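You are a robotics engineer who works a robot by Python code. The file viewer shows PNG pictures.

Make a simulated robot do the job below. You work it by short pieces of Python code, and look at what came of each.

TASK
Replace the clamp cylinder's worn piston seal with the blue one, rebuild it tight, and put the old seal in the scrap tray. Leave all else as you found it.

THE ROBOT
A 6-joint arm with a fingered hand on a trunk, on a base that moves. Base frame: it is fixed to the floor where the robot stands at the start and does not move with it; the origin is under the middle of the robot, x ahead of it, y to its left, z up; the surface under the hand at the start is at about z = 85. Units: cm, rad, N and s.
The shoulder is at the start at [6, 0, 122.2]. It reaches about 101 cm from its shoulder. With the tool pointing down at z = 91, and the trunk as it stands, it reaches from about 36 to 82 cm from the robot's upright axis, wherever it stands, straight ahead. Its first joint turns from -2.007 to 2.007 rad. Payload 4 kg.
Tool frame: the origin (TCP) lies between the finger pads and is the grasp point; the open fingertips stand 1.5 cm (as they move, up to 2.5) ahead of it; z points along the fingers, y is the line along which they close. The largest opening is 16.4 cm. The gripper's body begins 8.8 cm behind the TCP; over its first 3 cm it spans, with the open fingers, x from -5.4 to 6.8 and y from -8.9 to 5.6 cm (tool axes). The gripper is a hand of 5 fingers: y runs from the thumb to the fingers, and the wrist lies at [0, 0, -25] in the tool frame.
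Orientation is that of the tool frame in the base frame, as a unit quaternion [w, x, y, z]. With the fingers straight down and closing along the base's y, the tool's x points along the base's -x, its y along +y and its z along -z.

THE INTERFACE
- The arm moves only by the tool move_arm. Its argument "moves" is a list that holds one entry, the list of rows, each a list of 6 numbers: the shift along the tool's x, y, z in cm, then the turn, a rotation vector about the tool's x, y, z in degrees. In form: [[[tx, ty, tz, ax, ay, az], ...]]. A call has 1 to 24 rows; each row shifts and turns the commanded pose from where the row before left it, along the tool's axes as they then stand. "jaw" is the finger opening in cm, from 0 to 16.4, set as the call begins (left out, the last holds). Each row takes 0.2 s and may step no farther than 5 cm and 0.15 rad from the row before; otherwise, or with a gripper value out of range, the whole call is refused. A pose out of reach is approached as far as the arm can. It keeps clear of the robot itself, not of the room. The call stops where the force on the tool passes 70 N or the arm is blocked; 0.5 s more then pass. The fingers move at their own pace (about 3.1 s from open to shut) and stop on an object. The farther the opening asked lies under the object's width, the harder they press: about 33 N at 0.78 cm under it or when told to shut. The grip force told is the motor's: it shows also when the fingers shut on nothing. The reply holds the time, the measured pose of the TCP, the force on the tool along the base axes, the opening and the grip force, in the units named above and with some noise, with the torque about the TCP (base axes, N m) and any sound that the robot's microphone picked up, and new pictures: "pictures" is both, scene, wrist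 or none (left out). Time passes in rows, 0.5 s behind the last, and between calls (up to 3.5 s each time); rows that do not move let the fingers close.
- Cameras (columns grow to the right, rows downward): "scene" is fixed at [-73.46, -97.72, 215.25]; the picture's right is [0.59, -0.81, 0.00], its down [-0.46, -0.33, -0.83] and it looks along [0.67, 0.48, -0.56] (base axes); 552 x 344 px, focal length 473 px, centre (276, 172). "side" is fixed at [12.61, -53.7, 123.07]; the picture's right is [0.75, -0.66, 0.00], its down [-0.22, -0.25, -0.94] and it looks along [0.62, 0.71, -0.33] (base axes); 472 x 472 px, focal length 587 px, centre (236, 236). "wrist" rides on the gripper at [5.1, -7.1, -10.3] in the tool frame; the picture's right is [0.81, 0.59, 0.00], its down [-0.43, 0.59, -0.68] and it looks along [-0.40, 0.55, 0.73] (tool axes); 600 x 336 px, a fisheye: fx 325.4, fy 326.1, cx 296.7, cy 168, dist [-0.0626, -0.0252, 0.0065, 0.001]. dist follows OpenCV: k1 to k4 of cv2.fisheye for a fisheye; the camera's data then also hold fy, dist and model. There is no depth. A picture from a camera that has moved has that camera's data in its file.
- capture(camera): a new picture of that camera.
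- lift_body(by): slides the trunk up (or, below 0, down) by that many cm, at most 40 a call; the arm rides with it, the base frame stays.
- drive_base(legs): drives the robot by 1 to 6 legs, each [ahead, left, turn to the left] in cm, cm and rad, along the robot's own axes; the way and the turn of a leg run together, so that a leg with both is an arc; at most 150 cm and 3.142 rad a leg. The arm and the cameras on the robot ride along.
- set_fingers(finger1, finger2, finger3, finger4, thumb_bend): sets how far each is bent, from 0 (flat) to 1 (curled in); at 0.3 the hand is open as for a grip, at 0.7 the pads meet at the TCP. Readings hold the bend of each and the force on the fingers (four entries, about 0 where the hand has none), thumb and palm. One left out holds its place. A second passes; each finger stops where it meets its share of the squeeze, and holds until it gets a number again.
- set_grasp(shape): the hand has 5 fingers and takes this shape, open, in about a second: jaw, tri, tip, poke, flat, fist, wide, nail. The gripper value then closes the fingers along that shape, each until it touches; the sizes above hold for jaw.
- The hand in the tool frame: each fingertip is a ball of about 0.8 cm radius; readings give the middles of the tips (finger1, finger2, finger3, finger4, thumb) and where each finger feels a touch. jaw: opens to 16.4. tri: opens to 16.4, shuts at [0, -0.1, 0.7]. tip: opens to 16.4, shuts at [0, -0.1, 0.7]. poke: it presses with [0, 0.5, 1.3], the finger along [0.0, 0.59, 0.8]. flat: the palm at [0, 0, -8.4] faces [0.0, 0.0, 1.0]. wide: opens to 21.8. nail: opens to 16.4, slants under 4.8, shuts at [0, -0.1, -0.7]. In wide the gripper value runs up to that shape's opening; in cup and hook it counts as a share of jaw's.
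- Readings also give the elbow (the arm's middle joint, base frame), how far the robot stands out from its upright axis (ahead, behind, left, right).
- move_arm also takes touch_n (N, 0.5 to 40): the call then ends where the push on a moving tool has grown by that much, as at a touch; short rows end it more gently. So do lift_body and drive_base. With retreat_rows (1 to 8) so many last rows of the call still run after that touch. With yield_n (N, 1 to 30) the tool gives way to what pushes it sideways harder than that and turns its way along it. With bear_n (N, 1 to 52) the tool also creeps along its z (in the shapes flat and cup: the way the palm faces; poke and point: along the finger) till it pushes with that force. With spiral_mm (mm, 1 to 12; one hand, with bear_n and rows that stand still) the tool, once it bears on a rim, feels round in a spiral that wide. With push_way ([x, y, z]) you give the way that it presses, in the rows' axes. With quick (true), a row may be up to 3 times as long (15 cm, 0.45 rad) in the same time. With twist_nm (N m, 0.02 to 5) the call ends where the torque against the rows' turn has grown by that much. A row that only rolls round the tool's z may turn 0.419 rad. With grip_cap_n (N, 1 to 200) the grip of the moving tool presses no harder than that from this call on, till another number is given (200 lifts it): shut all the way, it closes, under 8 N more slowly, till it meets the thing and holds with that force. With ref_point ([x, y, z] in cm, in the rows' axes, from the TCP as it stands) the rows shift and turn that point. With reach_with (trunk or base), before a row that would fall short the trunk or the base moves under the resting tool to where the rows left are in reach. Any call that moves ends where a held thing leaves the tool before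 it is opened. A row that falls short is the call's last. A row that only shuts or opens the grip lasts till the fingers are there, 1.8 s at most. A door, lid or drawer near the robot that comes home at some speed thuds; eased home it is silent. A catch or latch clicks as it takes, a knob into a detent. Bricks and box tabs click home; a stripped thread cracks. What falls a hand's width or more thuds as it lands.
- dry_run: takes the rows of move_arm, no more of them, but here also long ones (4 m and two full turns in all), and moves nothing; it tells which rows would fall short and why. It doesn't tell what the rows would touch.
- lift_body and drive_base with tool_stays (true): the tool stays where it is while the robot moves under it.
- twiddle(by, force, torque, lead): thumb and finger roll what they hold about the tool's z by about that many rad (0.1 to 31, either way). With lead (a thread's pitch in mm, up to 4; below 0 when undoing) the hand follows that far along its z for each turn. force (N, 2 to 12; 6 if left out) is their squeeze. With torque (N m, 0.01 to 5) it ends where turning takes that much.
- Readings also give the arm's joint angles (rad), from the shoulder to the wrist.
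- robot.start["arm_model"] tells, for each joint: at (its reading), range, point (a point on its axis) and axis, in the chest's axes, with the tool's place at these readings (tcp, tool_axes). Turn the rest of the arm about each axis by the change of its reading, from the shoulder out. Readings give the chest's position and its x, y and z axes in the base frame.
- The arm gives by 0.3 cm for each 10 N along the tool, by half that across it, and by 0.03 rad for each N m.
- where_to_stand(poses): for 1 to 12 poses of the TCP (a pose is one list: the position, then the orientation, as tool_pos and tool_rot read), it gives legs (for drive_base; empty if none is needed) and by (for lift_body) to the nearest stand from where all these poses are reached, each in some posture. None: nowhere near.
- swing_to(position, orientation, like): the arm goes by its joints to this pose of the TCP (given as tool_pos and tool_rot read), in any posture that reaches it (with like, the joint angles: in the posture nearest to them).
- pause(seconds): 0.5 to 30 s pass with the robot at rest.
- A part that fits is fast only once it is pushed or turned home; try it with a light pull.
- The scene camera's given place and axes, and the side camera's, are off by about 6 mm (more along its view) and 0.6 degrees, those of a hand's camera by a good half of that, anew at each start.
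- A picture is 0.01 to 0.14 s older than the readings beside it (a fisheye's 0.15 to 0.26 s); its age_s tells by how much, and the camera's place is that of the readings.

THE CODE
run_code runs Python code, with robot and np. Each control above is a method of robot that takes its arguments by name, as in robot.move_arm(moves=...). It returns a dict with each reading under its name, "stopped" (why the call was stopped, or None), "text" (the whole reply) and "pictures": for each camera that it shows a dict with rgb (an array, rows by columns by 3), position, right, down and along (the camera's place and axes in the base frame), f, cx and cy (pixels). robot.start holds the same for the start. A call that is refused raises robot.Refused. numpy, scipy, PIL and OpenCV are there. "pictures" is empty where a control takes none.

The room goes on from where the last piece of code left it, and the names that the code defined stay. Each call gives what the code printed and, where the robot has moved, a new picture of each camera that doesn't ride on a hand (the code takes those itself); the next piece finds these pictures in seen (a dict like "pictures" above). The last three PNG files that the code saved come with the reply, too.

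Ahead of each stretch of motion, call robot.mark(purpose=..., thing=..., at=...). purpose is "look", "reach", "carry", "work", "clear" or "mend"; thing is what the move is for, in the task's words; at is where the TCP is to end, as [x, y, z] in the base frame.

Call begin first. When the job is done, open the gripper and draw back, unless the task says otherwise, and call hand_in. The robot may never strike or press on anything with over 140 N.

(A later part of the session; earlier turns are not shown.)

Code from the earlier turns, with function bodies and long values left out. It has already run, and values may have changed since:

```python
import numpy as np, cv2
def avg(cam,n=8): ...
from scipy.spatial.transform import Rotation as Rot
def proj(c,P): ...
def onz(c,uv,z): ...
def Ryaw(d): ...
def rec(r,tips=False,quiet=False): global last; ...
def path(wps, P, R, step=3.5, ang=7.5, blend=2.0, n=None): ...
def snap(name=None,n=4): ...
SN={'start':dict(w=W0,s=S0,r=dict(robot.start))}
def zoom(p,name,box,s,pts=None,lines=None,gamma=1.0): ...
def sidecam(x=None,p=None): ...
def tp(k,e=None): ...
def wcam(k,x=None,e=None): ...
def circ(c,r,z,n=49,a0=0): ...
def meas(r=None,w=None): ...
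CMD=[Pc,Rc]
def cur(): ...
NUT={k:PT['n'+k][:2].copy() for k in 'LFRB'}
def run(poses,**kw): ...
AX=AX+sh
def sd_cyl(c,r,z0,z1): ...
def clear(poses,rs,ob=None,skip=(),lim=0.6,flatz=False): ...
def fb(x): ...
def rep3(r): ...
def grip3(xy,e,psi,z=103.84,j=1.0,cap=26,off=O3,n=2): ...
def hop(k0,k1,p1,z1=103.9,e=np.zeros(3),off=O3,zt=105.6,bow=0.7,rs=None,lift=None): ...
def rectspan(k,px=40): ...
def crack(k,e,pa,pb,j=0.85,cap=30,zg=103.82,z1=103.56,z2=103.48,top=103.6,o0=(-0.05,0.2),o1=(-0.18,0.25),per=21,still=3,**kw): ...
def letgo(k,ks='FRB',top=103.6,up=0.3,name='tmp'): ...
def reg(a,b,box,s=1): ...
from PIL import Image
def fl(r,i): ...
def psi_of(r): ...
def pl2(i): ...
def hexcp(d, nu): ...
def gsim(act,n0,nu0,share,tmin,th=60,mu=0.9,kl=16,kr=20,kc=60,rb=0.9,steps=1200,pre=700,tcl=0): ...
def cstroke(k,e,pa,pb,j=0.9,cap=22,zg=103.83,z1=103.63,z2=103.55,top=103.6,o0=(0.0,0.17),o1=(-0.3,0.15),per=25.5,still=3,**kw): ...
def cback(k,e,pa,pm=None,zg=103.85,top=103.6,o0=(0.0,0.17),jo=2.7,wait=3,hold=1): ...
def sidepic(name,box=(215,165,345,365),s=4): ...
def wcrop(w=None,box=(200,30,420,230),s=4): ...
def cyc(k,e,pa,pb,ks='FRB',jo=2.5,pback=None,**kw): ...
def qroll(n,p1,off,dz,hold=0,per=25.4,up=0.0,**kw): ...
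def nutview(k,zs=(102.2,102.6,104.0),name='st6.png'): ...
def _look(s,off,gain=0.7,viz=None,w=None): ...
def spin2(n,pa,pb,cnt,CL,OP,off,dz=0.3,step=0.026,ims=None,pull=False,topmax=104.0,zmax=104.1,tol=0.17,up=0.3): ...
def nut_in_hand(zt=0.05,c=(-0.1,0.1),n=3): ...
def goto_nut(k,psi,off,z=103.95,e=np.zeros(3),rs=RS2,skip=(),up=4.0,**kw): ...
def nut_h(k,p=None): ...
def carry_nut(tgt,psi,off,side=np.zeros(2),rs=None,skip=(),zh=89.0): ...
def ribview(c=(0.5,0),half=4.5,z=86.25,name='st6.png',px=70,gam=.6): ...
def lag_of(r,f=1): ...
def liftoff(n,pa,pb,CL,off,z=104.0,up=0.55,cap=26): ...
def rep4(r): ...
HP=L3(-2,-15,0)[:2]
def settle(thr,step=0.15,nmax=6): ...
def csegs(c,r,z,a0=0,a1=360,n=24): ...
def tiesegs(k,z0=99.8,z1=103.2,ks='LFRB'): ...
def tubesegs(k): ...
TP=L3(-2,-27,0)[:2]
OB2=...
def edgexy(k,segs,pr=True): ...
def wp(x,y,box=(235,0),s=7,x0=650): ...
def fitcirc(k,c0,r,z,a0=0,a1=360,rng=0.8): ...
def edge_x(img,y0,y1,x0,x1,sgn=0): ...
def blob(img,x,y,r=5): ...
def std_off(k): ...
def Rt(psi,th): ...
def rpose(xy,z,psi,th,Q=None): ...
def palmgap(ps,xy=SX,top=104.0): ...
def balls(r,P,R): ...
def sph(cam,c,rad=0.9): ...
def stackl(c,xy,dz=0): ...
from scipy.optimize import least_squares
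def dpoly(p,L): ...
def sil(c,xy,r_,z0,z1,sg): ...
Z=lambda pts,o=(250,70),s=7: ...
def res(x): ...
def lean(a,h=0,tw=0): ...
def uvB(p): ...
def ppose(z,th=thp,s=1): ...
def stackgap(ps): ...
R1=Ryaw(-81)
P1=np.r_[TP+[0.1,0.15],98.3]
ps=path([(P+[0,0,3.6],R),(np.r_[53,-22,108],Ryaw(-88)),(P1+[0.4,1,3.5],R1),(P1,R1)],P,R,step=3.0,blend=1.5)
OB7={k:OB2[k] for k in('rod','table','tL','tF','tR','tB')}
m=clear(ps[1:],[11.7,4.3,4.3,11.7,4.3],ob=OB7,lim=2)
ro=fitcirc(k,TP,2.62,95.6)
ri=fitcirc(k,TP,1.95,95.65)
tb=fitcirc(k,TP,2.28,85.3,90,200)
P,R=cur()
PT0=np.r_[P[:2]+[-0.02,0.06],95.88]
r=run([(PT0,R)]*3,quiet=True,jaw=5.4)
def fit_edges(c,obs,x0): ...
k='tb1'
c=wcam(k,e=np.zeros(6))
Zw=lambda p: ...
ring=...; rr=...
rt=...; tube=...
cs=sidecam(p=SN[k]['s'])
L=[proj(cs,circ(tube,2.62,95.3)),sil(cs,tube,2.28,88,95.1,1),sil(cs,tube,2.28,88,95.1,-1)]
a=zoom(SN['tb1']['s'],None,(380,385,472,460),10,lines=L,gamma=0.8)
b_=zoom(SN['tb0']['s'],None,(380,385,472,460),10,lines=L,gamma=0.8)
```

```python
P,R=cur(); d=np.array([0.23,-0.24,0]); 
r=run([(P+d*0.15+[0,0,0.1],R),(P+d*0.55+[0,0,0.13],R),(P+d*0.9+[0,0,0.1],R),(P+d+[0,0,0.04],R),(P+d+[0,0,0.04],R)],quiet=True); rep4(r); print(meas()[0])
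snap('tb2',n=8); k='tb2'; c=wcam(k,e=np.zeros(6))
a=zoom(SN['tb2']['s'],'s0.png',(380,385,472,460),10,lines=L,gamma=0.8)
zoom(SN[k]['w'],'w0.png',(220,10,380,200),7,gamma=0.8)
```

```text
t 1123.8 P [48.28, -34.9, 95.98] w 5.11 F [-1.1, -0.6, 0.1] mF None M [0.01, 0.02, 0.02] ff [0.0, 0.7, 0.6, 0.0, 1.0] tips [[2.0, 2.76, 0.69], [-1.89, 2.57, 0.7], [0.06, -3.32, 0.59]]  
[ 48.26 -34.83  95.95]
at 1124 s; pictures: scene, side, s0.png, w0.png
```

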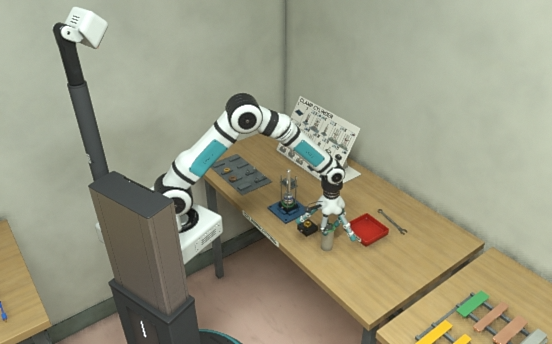

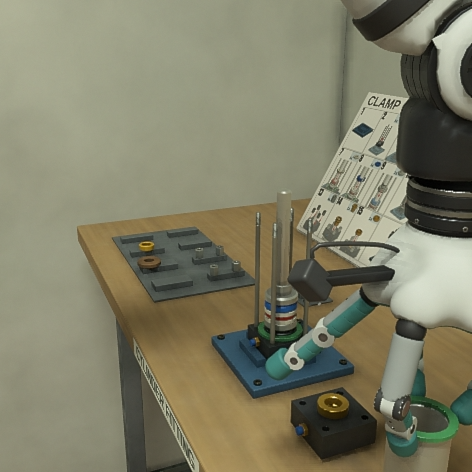

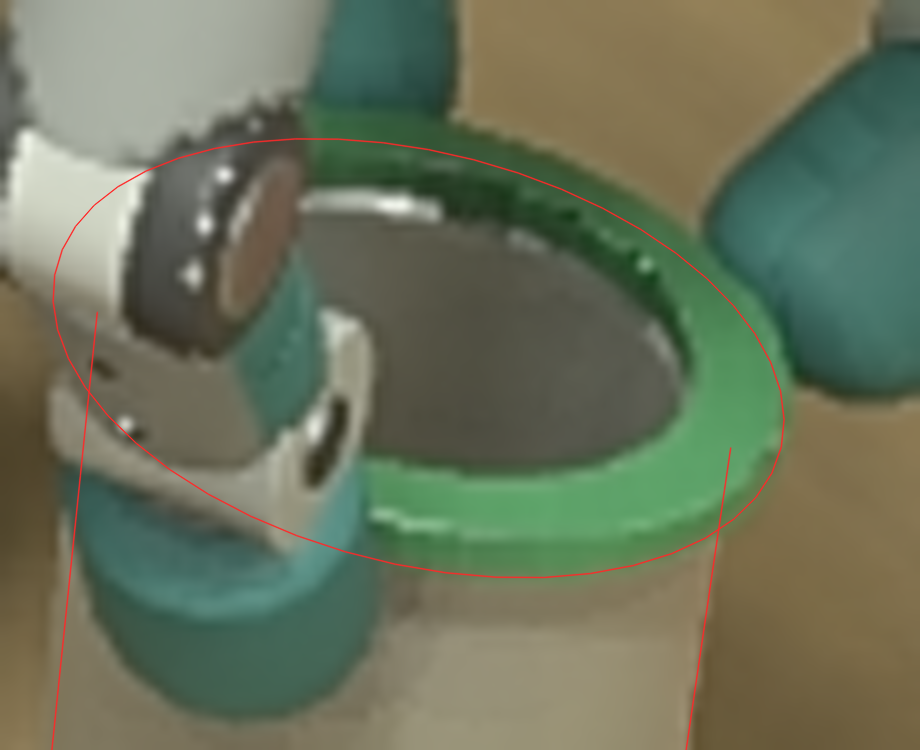

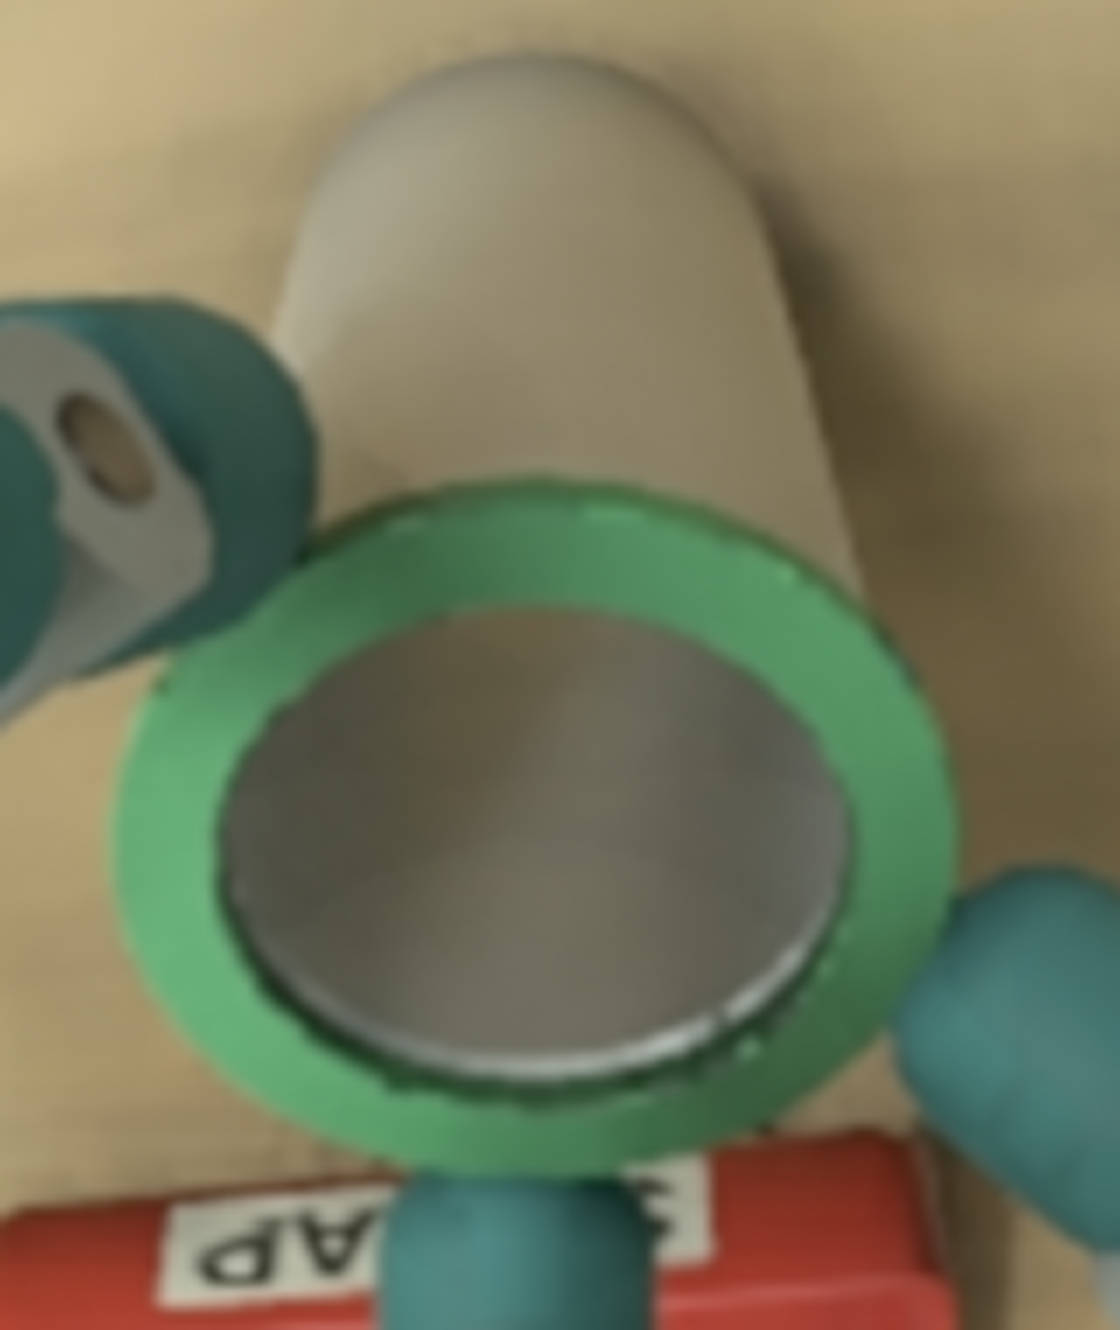

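```python
P,R=cur(); print(P)
r=run([(P+[0,0,-0.1],R)]*3,quiet=True,jaw=6.9); rep4(r)
P1=P+R@np.array([0.65,-0.13,0]); P1[2]=94.15
robot.mark(purpose='reach',thing='cylinder tube',at=[float(x) for x in P1])
r=run(path([(P1,R)],*cur(),n=3),quiet=True,grip_cap_n=12); rep4(r); print(meas()[0])
snap('tb3',n=6); k='tb3'; c=wcam(k,e=np.zeros(6)); Pk,Rk=tp(k)
L2=[proj(c,circ((Pk+Rk@np.array([-0.45,0.05,0]))[:2],r_,z_)) for r_,z_ in((2.62,95.3),(2.28,85.2),(1.95,95.45))]
zoom(SN[k]['w'],'w0.png',(210,10,390,240),6,lines=L2,gamma=0.8)
zoom(SN[k]['s'],'s0.png',(380,385,472,460),10,lines=L,gamma=0.8)
```

```text
[ 48.25 -34.9   95.92]
t 1124.9 P [48.21, -34.81, 95.88] w 6.66 F [0.2, 0.1, -0.6] mF [0.2, 0.01, 0.0] M [-0.01, 0.02, 0.01] ff [0.0, 0.0, 0.0, 0.0, 0.1] tips [[2.43, 3.51, 0.69], [-2.43, 3.3, 0.69], [0.01, -4.12, 0.59]]  
t 1126.0 P [48.06, -34.2, 94.16] w 6.89 F [0.0, 0.3, 0.0] mF None M [0.01, 0.01, -0.01] ff [0.1, 0.0, 0.1, 0.0, 0.1] tips [[2.47, 3.39, 0.65], [-2.54, 3.41, 0.74], [0.04, -4.18, 0.6]]  
[ 48.1  -34.11  94.16]
at 1126 s; pictures: scene, side, w0.png, s0.png
```

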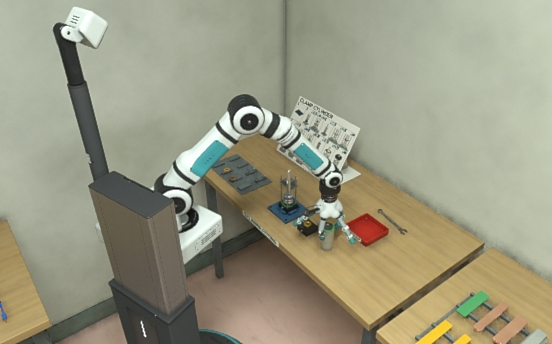

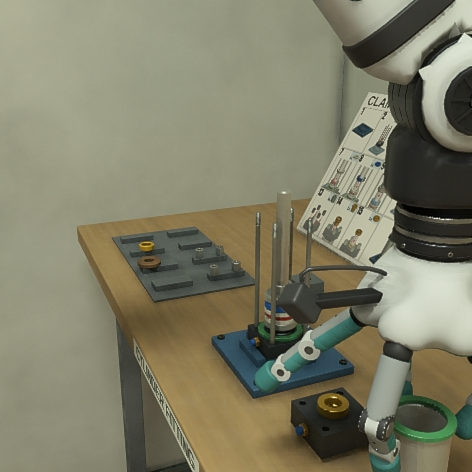

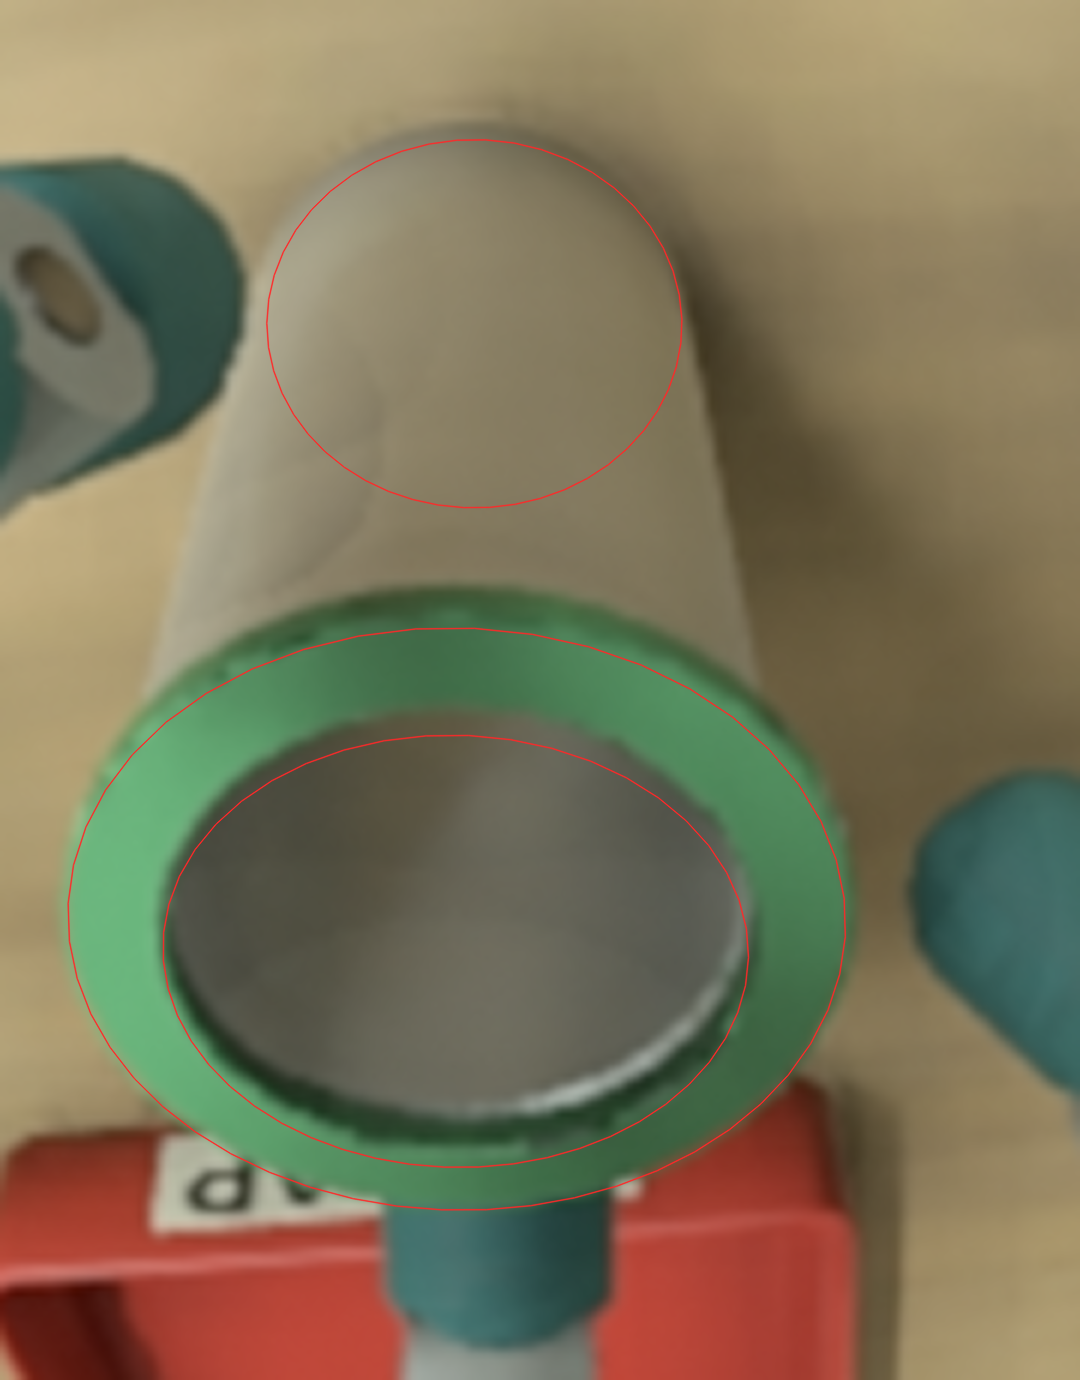

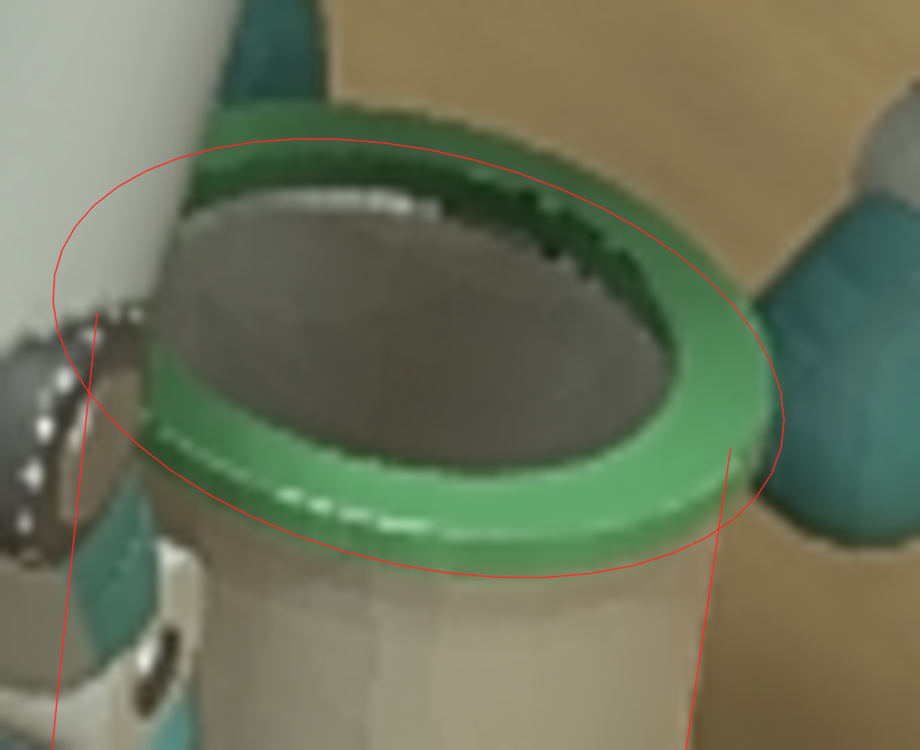

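```python
r=rec(robot.set_fingers(finger1=0,finger4=0,finger2=.596,finger3=.573,thumb_bend=.582),quiet=True); rep4(r)
r=rec(robot.set_fingers(finger2=.621,finger3=.597,thumb_bend=.613),quiet=True); rep4(r); print(r.get('touch'))
P,R=cur()
robot.mark(purpose='carry',thing='cylinder tube with the upper O-ring',at=[57.9,-9.3,98.4])
r=run([(P+[0,0,h],R) for h in (0.15,0.5,1.0,1.4,1.4,1.4)],quiet=True); rep4(r)
snap('tb4',n=6); k='tb4'; c=wcam(k,e=np.zeros(6)); Pk,Rk=tp(k)
L2=[proj(c,circ((Pk+Rk@np.array([-0.33,-0.11,0]))[:2],r_,z_+Pk[2]-94.16)) for r_,z_ in((2.62,95.3),(2.28,85.2),(1.95,95.45))]
zoom(SN[k]['w'],'w0.png',(210,10,390,240),6,lines=L2,gamma=0.8)
zoom(SN[k]['s'],'s0.png',(370,365,472,472),9,gamma=0.8)
```

```text
t 1127.2 P [48.03, -34.22, 94.16] w 10.11 F [-0.1, -0.9, -0.5] mF [-0.08, 0.01, -0.14] M [0.02, 0.01, -0.01] ff [0.0, 0.0, 0.0, 0.0, 0.0] tips [[1.72, 2.54, 0.71], [-2.02, 2.77, 0.68], [-0.06, -3.29, 0.69]]  
t 1128.3 P [48.02, -34.23, 94.18] w 10.2 F [-0.5, -1.0, 0.3] mF [0.07, 0.24, 0.26] M [-0.03, -0.03, -0.01] ff [0.0, 4.6, 5.1, 0.0, 8.0] tips [[1.63, 2.13, 0.83], [-1.92, 2.75, 0.8], [-0.02, -2.75, 0.7]]  
[None, [1.17, 1.89, 0.78], [-1.53, 2.22, 0.73], None, [-0.14, -2.1, 0.73]]
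t 1129.6 P [47.95, -34.28, 95.58] w 10.2 F [1.4, 0.2, -1.4] mF [0.26, 0.13, -1.63] M [0.04, 0.0, 0.02] ff [0.0, 4.7, 4.6, 0.0, 7.6] tips [[1.63, 2.13, 0.83], [-1.92, 2.75, 0.8], [-0.02, -2.75, 0.7]]
at 1130 s; pictures: scene, side, w0.png, s0.png
```

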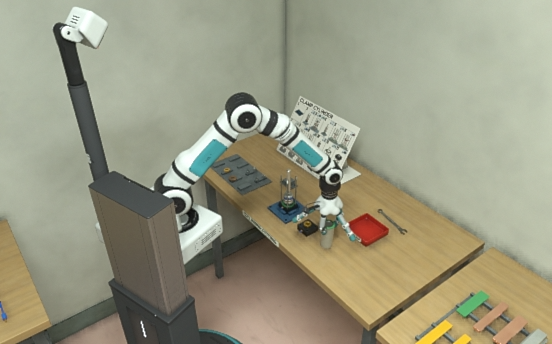

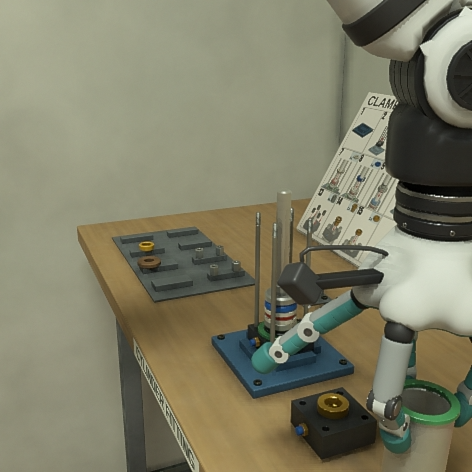

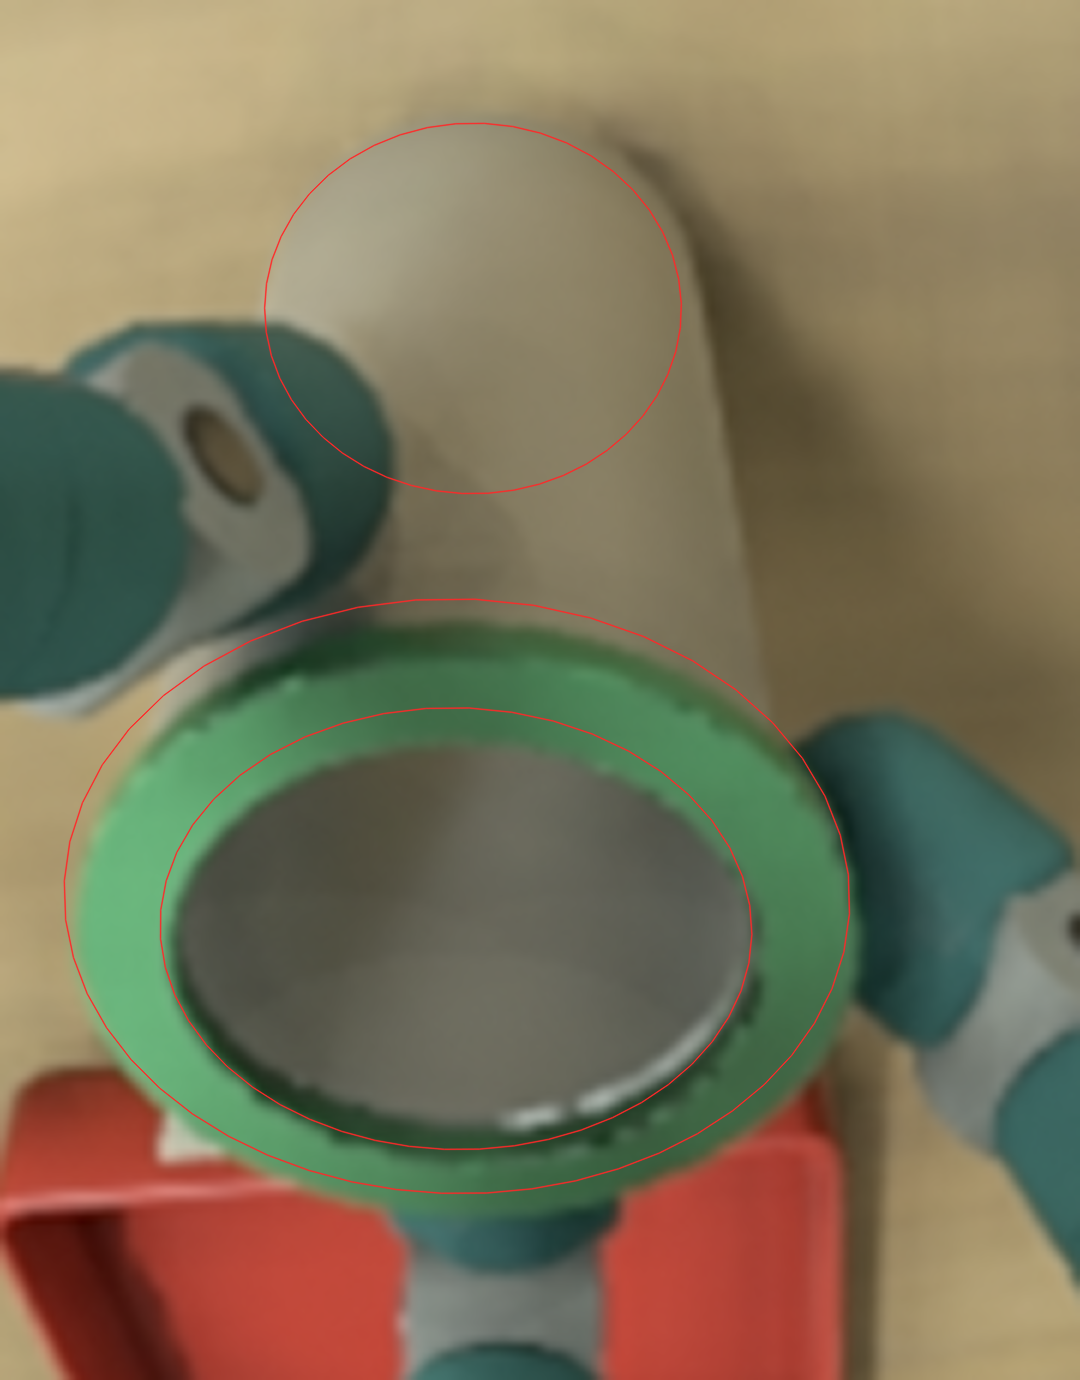

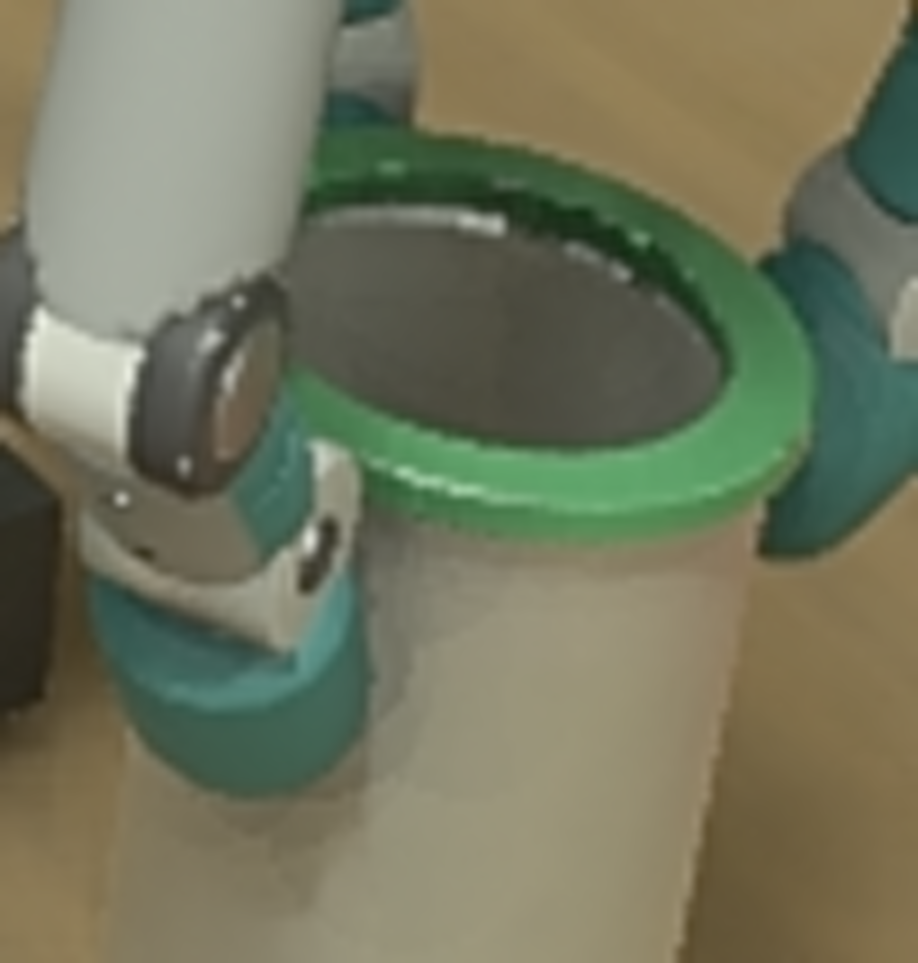

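```python
w=avg('wrist',20); a=w['f32'][15:135,230:350]; a=cv2.resize(a,None,fx=10,fy=10,interpolation=cv2.INTER_CUBIC)
ch=(a[...,2]/a[...,0]); ch=np.clip((ch-np.percentile(ch,2))/(np.percentile(ch,98)-np.percentile(ch,2)),0,1)
Image.fromarray((ch*255).astype(np.uint8)).save('w0.png')
a2=a+2.5*(a-cv2.GaussianBlur(a,(0,0),30)); Image.fromarray(np.clip(a2,0,255).astype(np.uint8)).save('w1.png')
```

```text
at 1130 s; pictures: w0.png, w1.png
```

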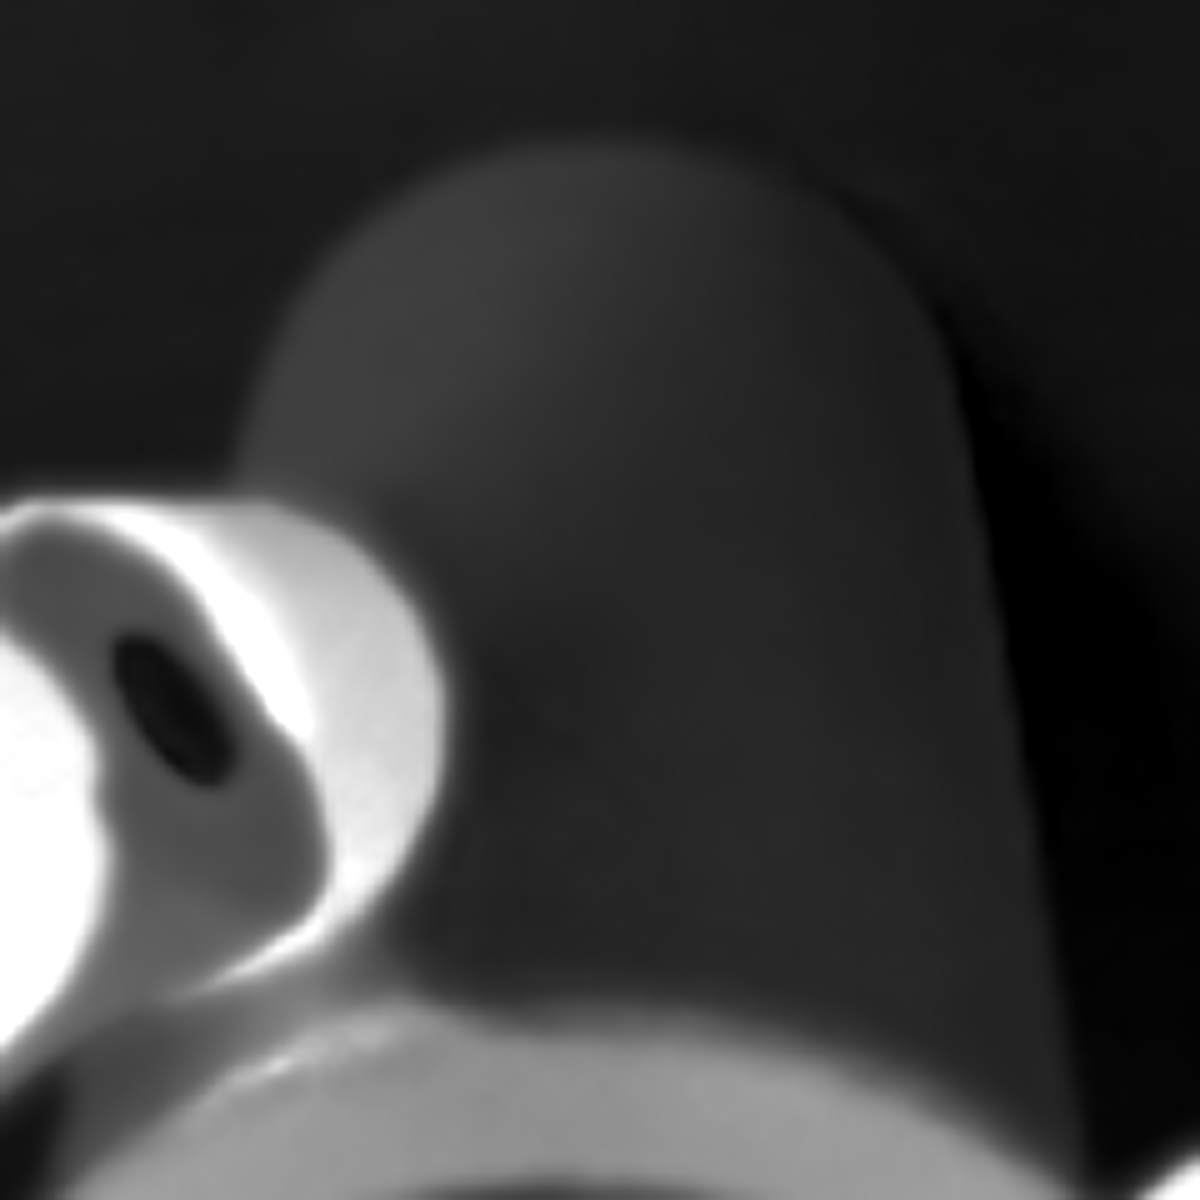

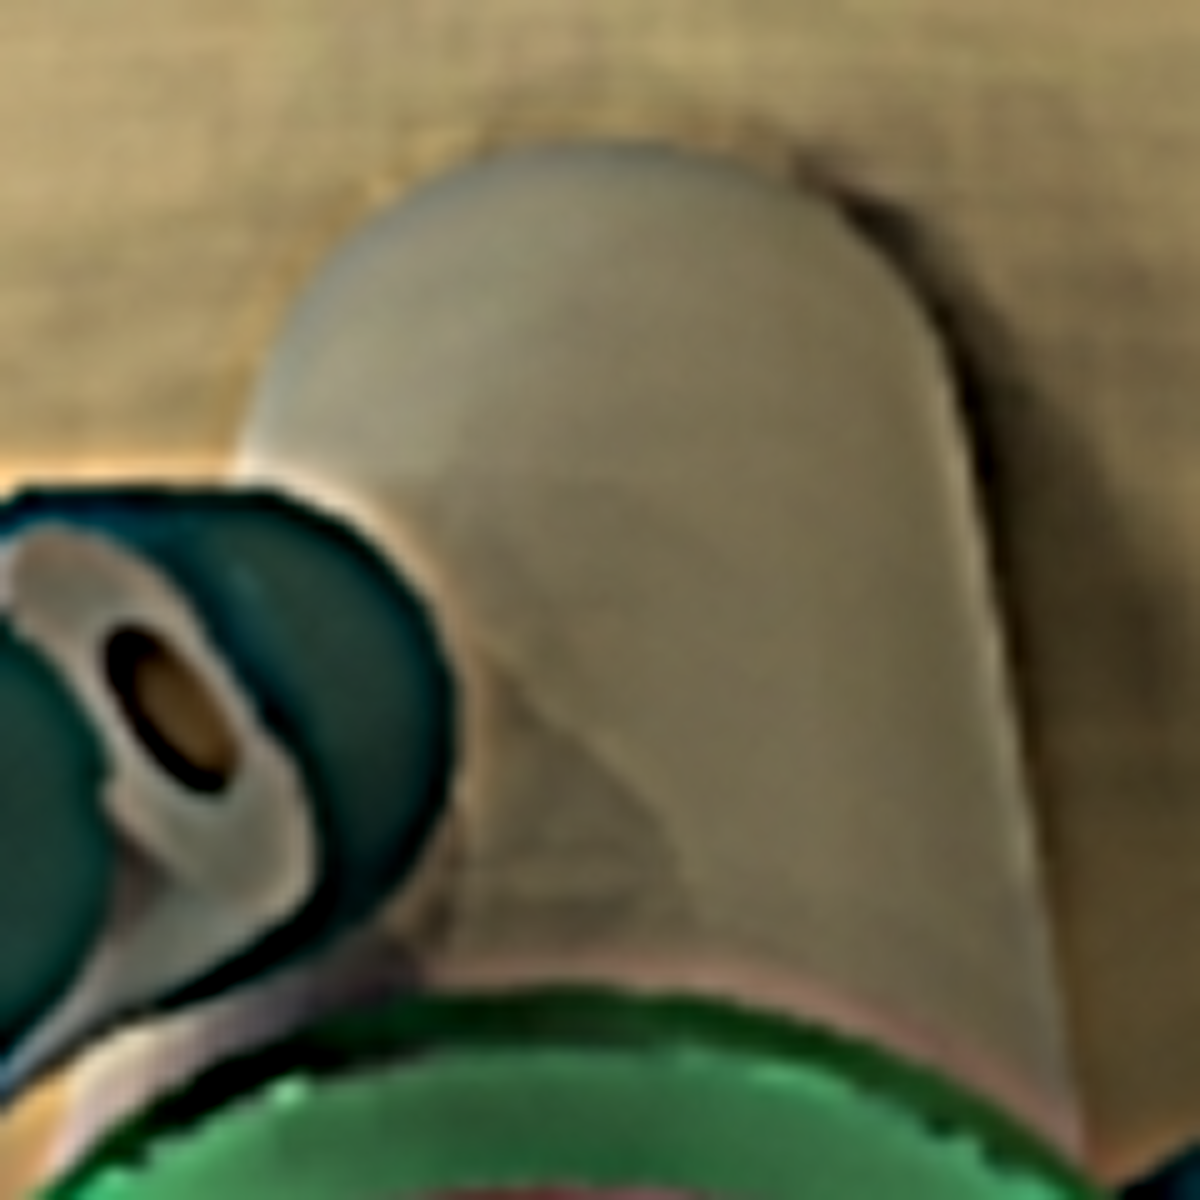

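```python
def circ3(C,ax,r,n=200):
    a=np.cross(ax,[1,0,0]); a/=np.linalg.norm(a); b=np.cross(ax,a); t=np.linspace(0,2*np.pi,n); return C+r*(np.outer(np.cos(t),a)+np.outer(np.sin(t),b))
def sil3(c,A,B,r,sg):
    ax=(B-A)/np.linalg.norm(B-A); d=A-np.array(c['position']); d-=ax*(d@ax); D=np.linalg.norm(d); d/=D; n=np.cross(ax,d); s=r/D
    o=r*(sg*n*np.sqrt(1-s*s)-d*s); return proj(c,A+o+np.outer(np.linspace(0,1,20),B-A))
def fit_tube(k,obs,x0):
    c=wcam(k,e=np.zeros(6)); Pk,Rk=tp(k,np.zeros(6))
    def res(x):
        A=Pk+Rk@np.r_[x[:2],x[4]]; ax=Rk@np.r_[x[2:4],1]; ax/=np.linalg.norm(ax); out=[]
        for (t,*a),pts in obs:
            for p in pts:
                if t=='c': out.append(dpoly(p,proj(c,circ3(A+ax*a[1],ax,a[0]))))
                else: out.append(min((dpoly(p,sil3(c,A+ax*a[1],A+ax*a[2],a[0],sg)) for sg in(1,-1)),key=abs))
        return np.r_[out,(x[4]-x0[4])/0.05]
    s=least_squares(res,np.array(x0,float)); print(s.x.round(3),res(s.x).round(1)); return s.x
Z6=lambda p:Z(p,(210,10),6); Z10=lambda p:Z(p,(230,15),10)
xt=fit_tube('tb4',[(('c',2.62,-0.2),Z6([(78,925),(860,940),(200,1150),(740,1135)])),(('c',2.62,-0.03),Z6([(460,622),(650,662)])),(('c',1.95,-0.35),Z6([(470,742),(172,935),(762,945),(470,1163)])),
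 (('c',2.28,9.9),Z10([(605,135),(400,190),(800,180),(290,310),(920,295)])),(('s',2.28,0,9.9),Z10([(240,450),(975,460),(1020,720),(1075,1080)]))],[-0.4,0,0,0,-0.94])
xt0=fit_tube('tb3',[(('c',2.62,-0.2),Z6([(63,880),(855,900),(200,1125),(740,1108)])),(('c',2.62,-0.03),Z6([(450,585),(650,625)])),(('c',1.95,-0.35),Z6([(460,708),(160,915),(758,915),(460,1147)])),
 (('c',2.28,9.9),Z6([(470,122),(350,160),(600,162)])),(('s',2.28,0,9.9),Z6([(150,680),(200,480),(760,680),(715,440)]))],[-0.4,0,0,0,-0.94])
print(tp('tb4')[1].round(3))
```

```text
[-0.37  0.07  0.02 -0.03 -1.02] [ 0.4 -0.3 -3.2 -0.8 -0.4  0.3 -1.  -0.1 -0.4  0.5  0.2 -0.3 -0.3 -0.1 -0.3 -0.6  0.8  0.4 -0.5 -1.6]
[-0.3  -0.13 -0.01 -0.   -0.98] [-0.1 -0.6 -0.5 -0.3  0.3  0.3  0.  -0.  -0.9  0.6  0.1  0.9 -0.2 -1.4 -1.2  0.   0.8 -0.8]
[[-0.16  0.99 -0.  ]
 [ 0.99  0.16  0.01]
 [ 0.01 -0.   -1.  ]]
at 1130 s; pictures: none, as the robot has not moved
```

```python
RT=Ryaw(-81)@Rot.from_rotvec([-0.03,-0.03,0]).as_matrix(); QT=np.array([-0.36,0.05,-1.0])
def tpose(xy,ztop): return np.r_[xy,ztop]-RT@QT,RT
P,R=cur(); axc=AX[:2]+np.array([0.0,0.05])
ps=path([(P+[0.5,1.5,9],RT),tpose([53,-22,][:2],118.5),tpose(axc+[-0.7,-2,][:2],119),tpose(axc,117),tpose(axc,114.2)],P,R,step=2.4,blend=2.0)
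g=9
for P_,R_ in ps:
    b_=P_+R_@np.array([-0.1,-0.25,8.9]); d=np.linalg.norm(b_[:2]-AX[:2])
    g=min(g,np.hypot(max(abs(d-2.12)-0.16-0.8,0),max(b_[2]-106.25,0))) if b_[2]>106.25 or d<1 else min(g,d-2.28-3.3)
print(len(ps),g); assert g>0.8
r=run(ps+[ps[-1]]*2,quiet=True); rep4(r); print(CMD[0],meas()[0])
snap('tb5',n=8); k='tb5'
zoom(SN[k]['w'],'w0.png',(210,0,390,230),6,gamma=0.8)
zoom(SN[k]['s'],'s0.png',(225,90,345,350),6,gamma=0.8)
```

```text
20 1.1468010463107525
t 1135.0 P [58.11, -9.48, 113.15] w 10.2 F [-0.2, -0.3, -1.0] mF [-0.11, 0.17, -1.38] M [0.0, 0.01, 0.01] ff [0.0, 4.5, 4.9, 0.0, 7.3] tips [[1.63, 2.13, 0.83], [-1.92, 2.75, 0.8], [0.02, -2.58, 0.75]]  
[ 58.12  -9.44 113.19] [ 58.09  -9.35 113.12]
at 1135 s; pictures: scene, side, w0.png, s0.png
```

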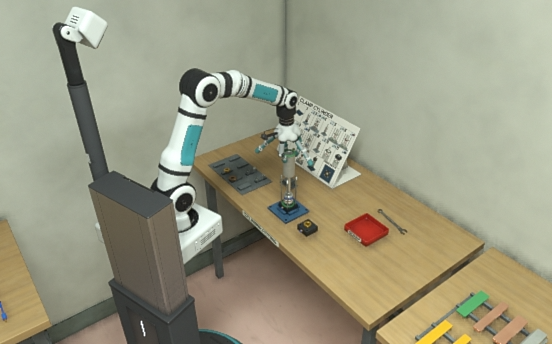

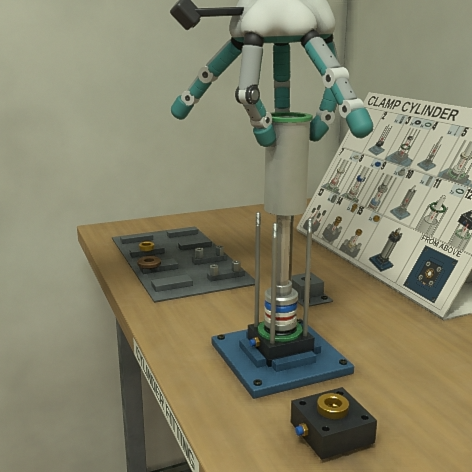

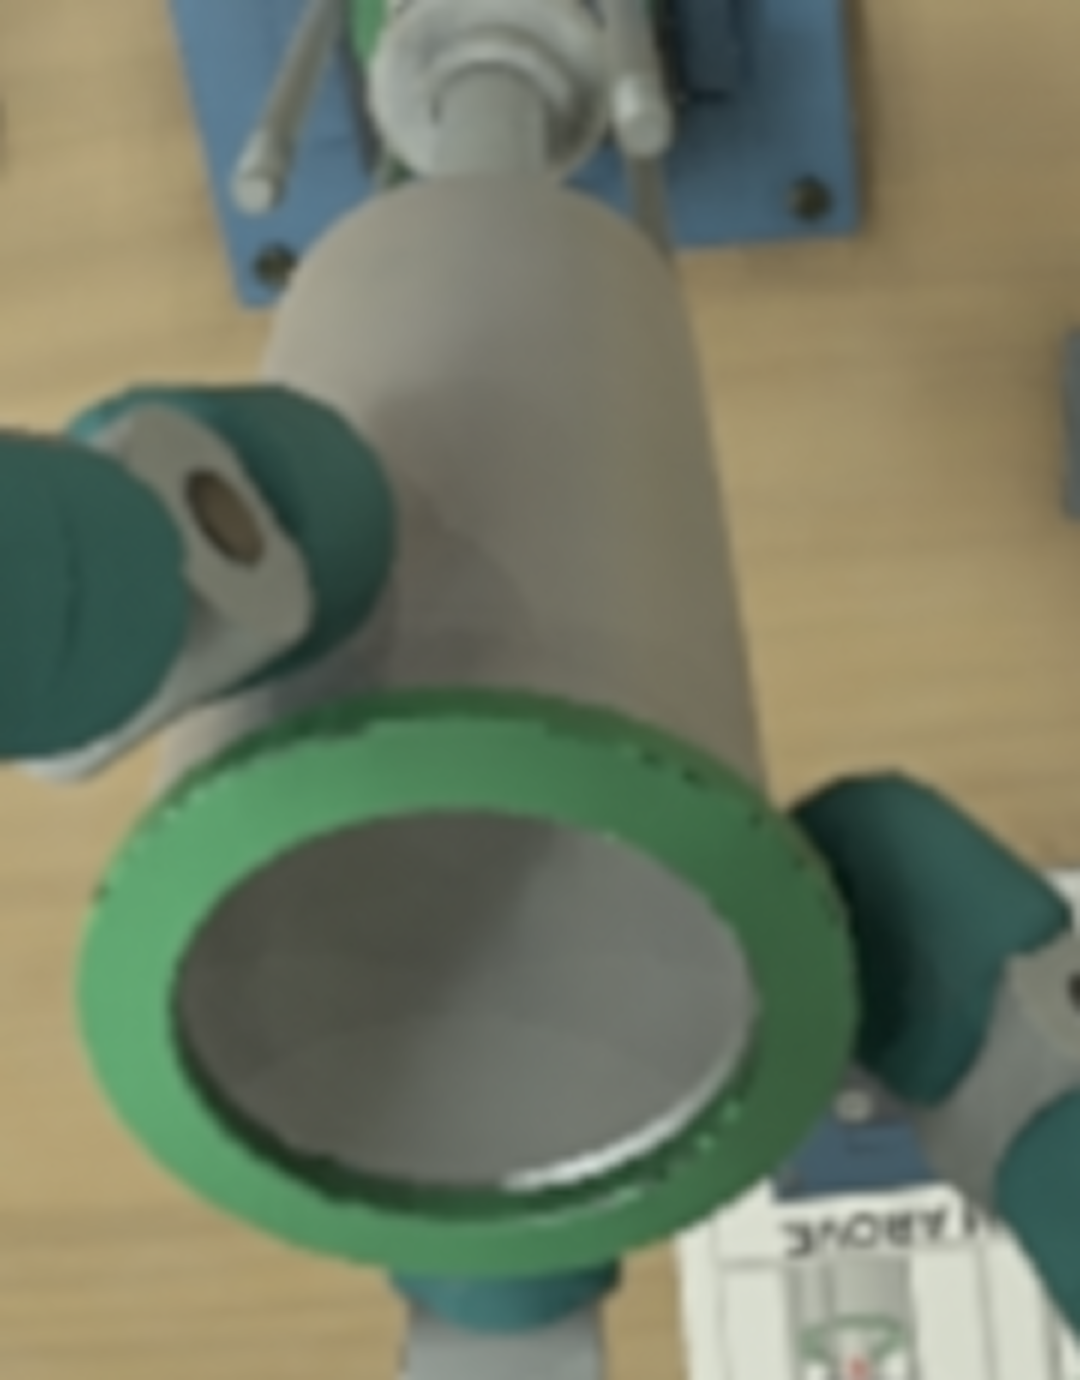

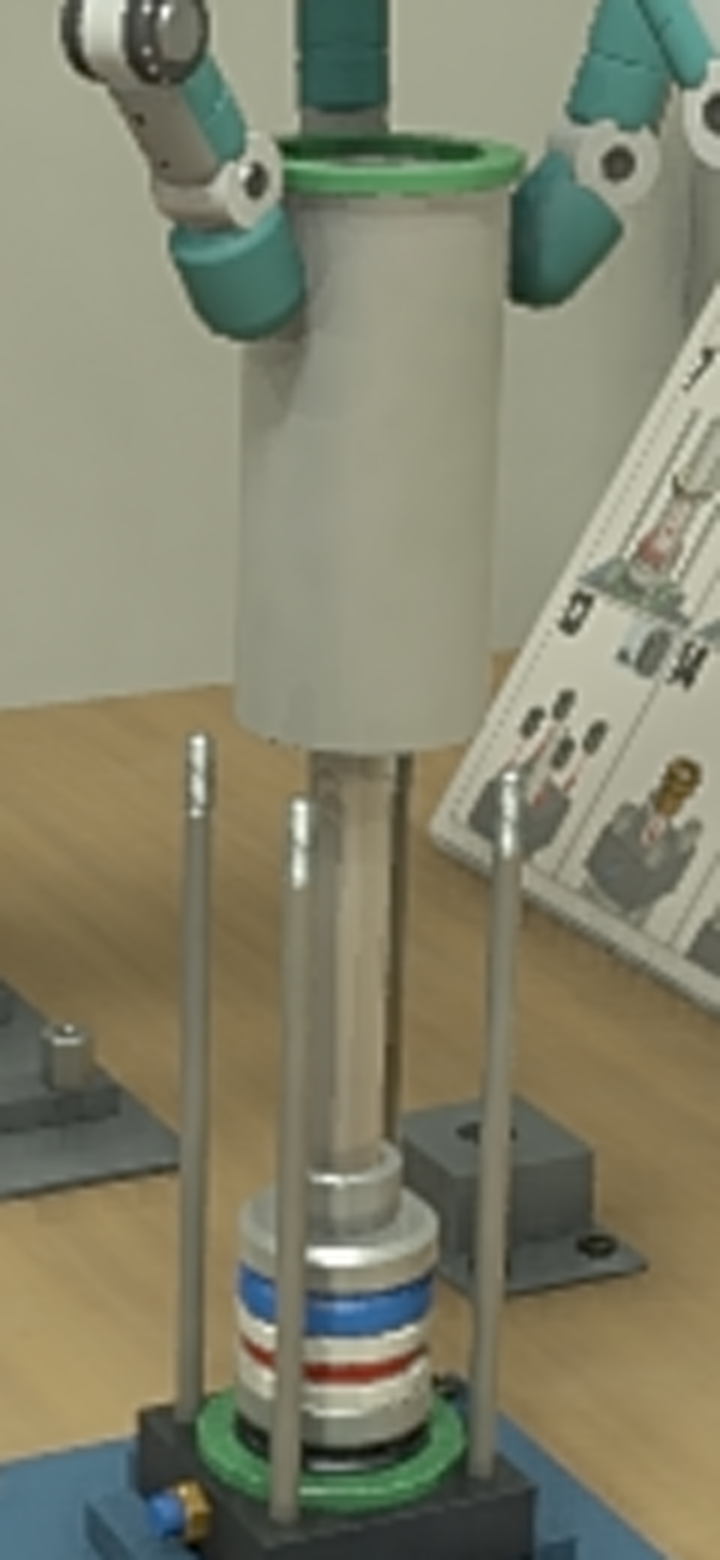

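```python
k='tb5'; c=wcam(k,e=np.zeros(6)); Pk,Rk=tp(k,np.zeros(6)); Z6b=lambda p:Z(p,(210,0),6)
tF=onz(c,Z6b([(257,190)])[0],103.35)[:2]; tL=onz(c,Z6b([(645,132)])[0],103.35)[:2]
print(tF-NUT['F'][:2],tL-NUT['L'][:2]); off=((tF-NUT['F'][:2])+(tL-NUT['L'][:2]))/2
xt=fit_tube('tb5',[(('c',2.62,-0.2),Z6b([(76,985),(860,1000),(200,1205),(740,1198)])),(('c',2.62,-0.03),Z6b([(460,688),(650,728)])),(('c',1.95,-0.35),Z6b([(470,807),(170,1000),(762,1000),(470,1222)])),
 (('c',2.28,9.9),Z6b([(480,172),(370,200),(600,198),(300,275),(665,255)])),(('s',2.28,0,9.9),Z6b([(265,375),(160,775),(700,380),(735,590),(768,790)]))],[-0.4,0,0,0,-1.0])
A=Pk+Rk@np.r_[xt[:2],xt[4]]; B=A+9.9*Rk@np.r_[xt[2:4],1]; print('top',A[:2]-AX[:2]-off,'bottom',B[:2]-AX[:2]-off,B[2])
P,R=cur()
for z in (104,102,100,98.4):
    p=Pk-np.r_[off,0]; clear([(np.r_[p[:2],z],Rk)],[11.7,2.68,3.35,11.7,2.65],ob={k_:OB2[k_] for k_ in('rod','tL','tF','tR','tB')},lim=0.7,flatz=True)
```

```text
[-0.04  0.  ] [-0.09  0.01]
[-0.39  0.07  0.02 -0.03 -1.04] [ 0.5 -0.7 -1.9 -1.   0.   0.5 -0.8  0.1 -1.   1.2  0.1 -0.2 -0.6  0.6 -0.7  0.2 -1.  -0.4 -0.9 -1.  -0.7]
top [0.06 0.11] bottom [0.05 0.05] 104.26570981046774
{'tF': (0.17, 'T.3', 0), 'tB': (0.17, '2.3', 0)}
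{'tF': (0.17, 'T.3', 0), 'tB': (0.17, '2.3', 0)}
{'tF': (0.17, 'T.3', 0), 'tB': (0.17, '2.3', 0)}
{'rod': (0.49, 'palm', 0), 'tF': (0.17, 'T.3', 0), 'tB': (0.17, '2.3', 0)}
at 1135 s; pictures: none, as the robot has not moved
```

```python
P,R=cur(); P=P+[-0.07,-0.03,0]; z0=P[2]
zs=list(z0-np.cumsum([0.25]+[0.5]*18+[0.3]))
r=run([(np.r_[P[:2],z],R) for z in zs],quiet=True,touch_n=2.5); rep4(r); print(CMD[0],meas()[0])
snap('tb6',n=8); k='tb6'
zoom(SN[k]['w'],'w0.png',(200,0,400,240),6,gamma=0.8)
zoom(SN[k]['s'],'s0.png',(235,170,335,350),8,gamma=0.8)
```

```text
t 1139.4 P [58.1, -9.41, 103.62] w 10.2 F [-0.1, 0.3, -0.9] mF None M [0.02, -0.02, 0.01] ff [0.0, 4.5, 4.8, 0.0, 7.2] tips [[1.63, 2.13, 0.83], [-1.92, 2.75, 0.8], [0.02, -2.58, 0.75]]  
[ 58.05  -9.47 103.64] [ 58.08  -9.36 103.58]
at 1139 s; pictures: scene, side, w0.png, s0.png
```

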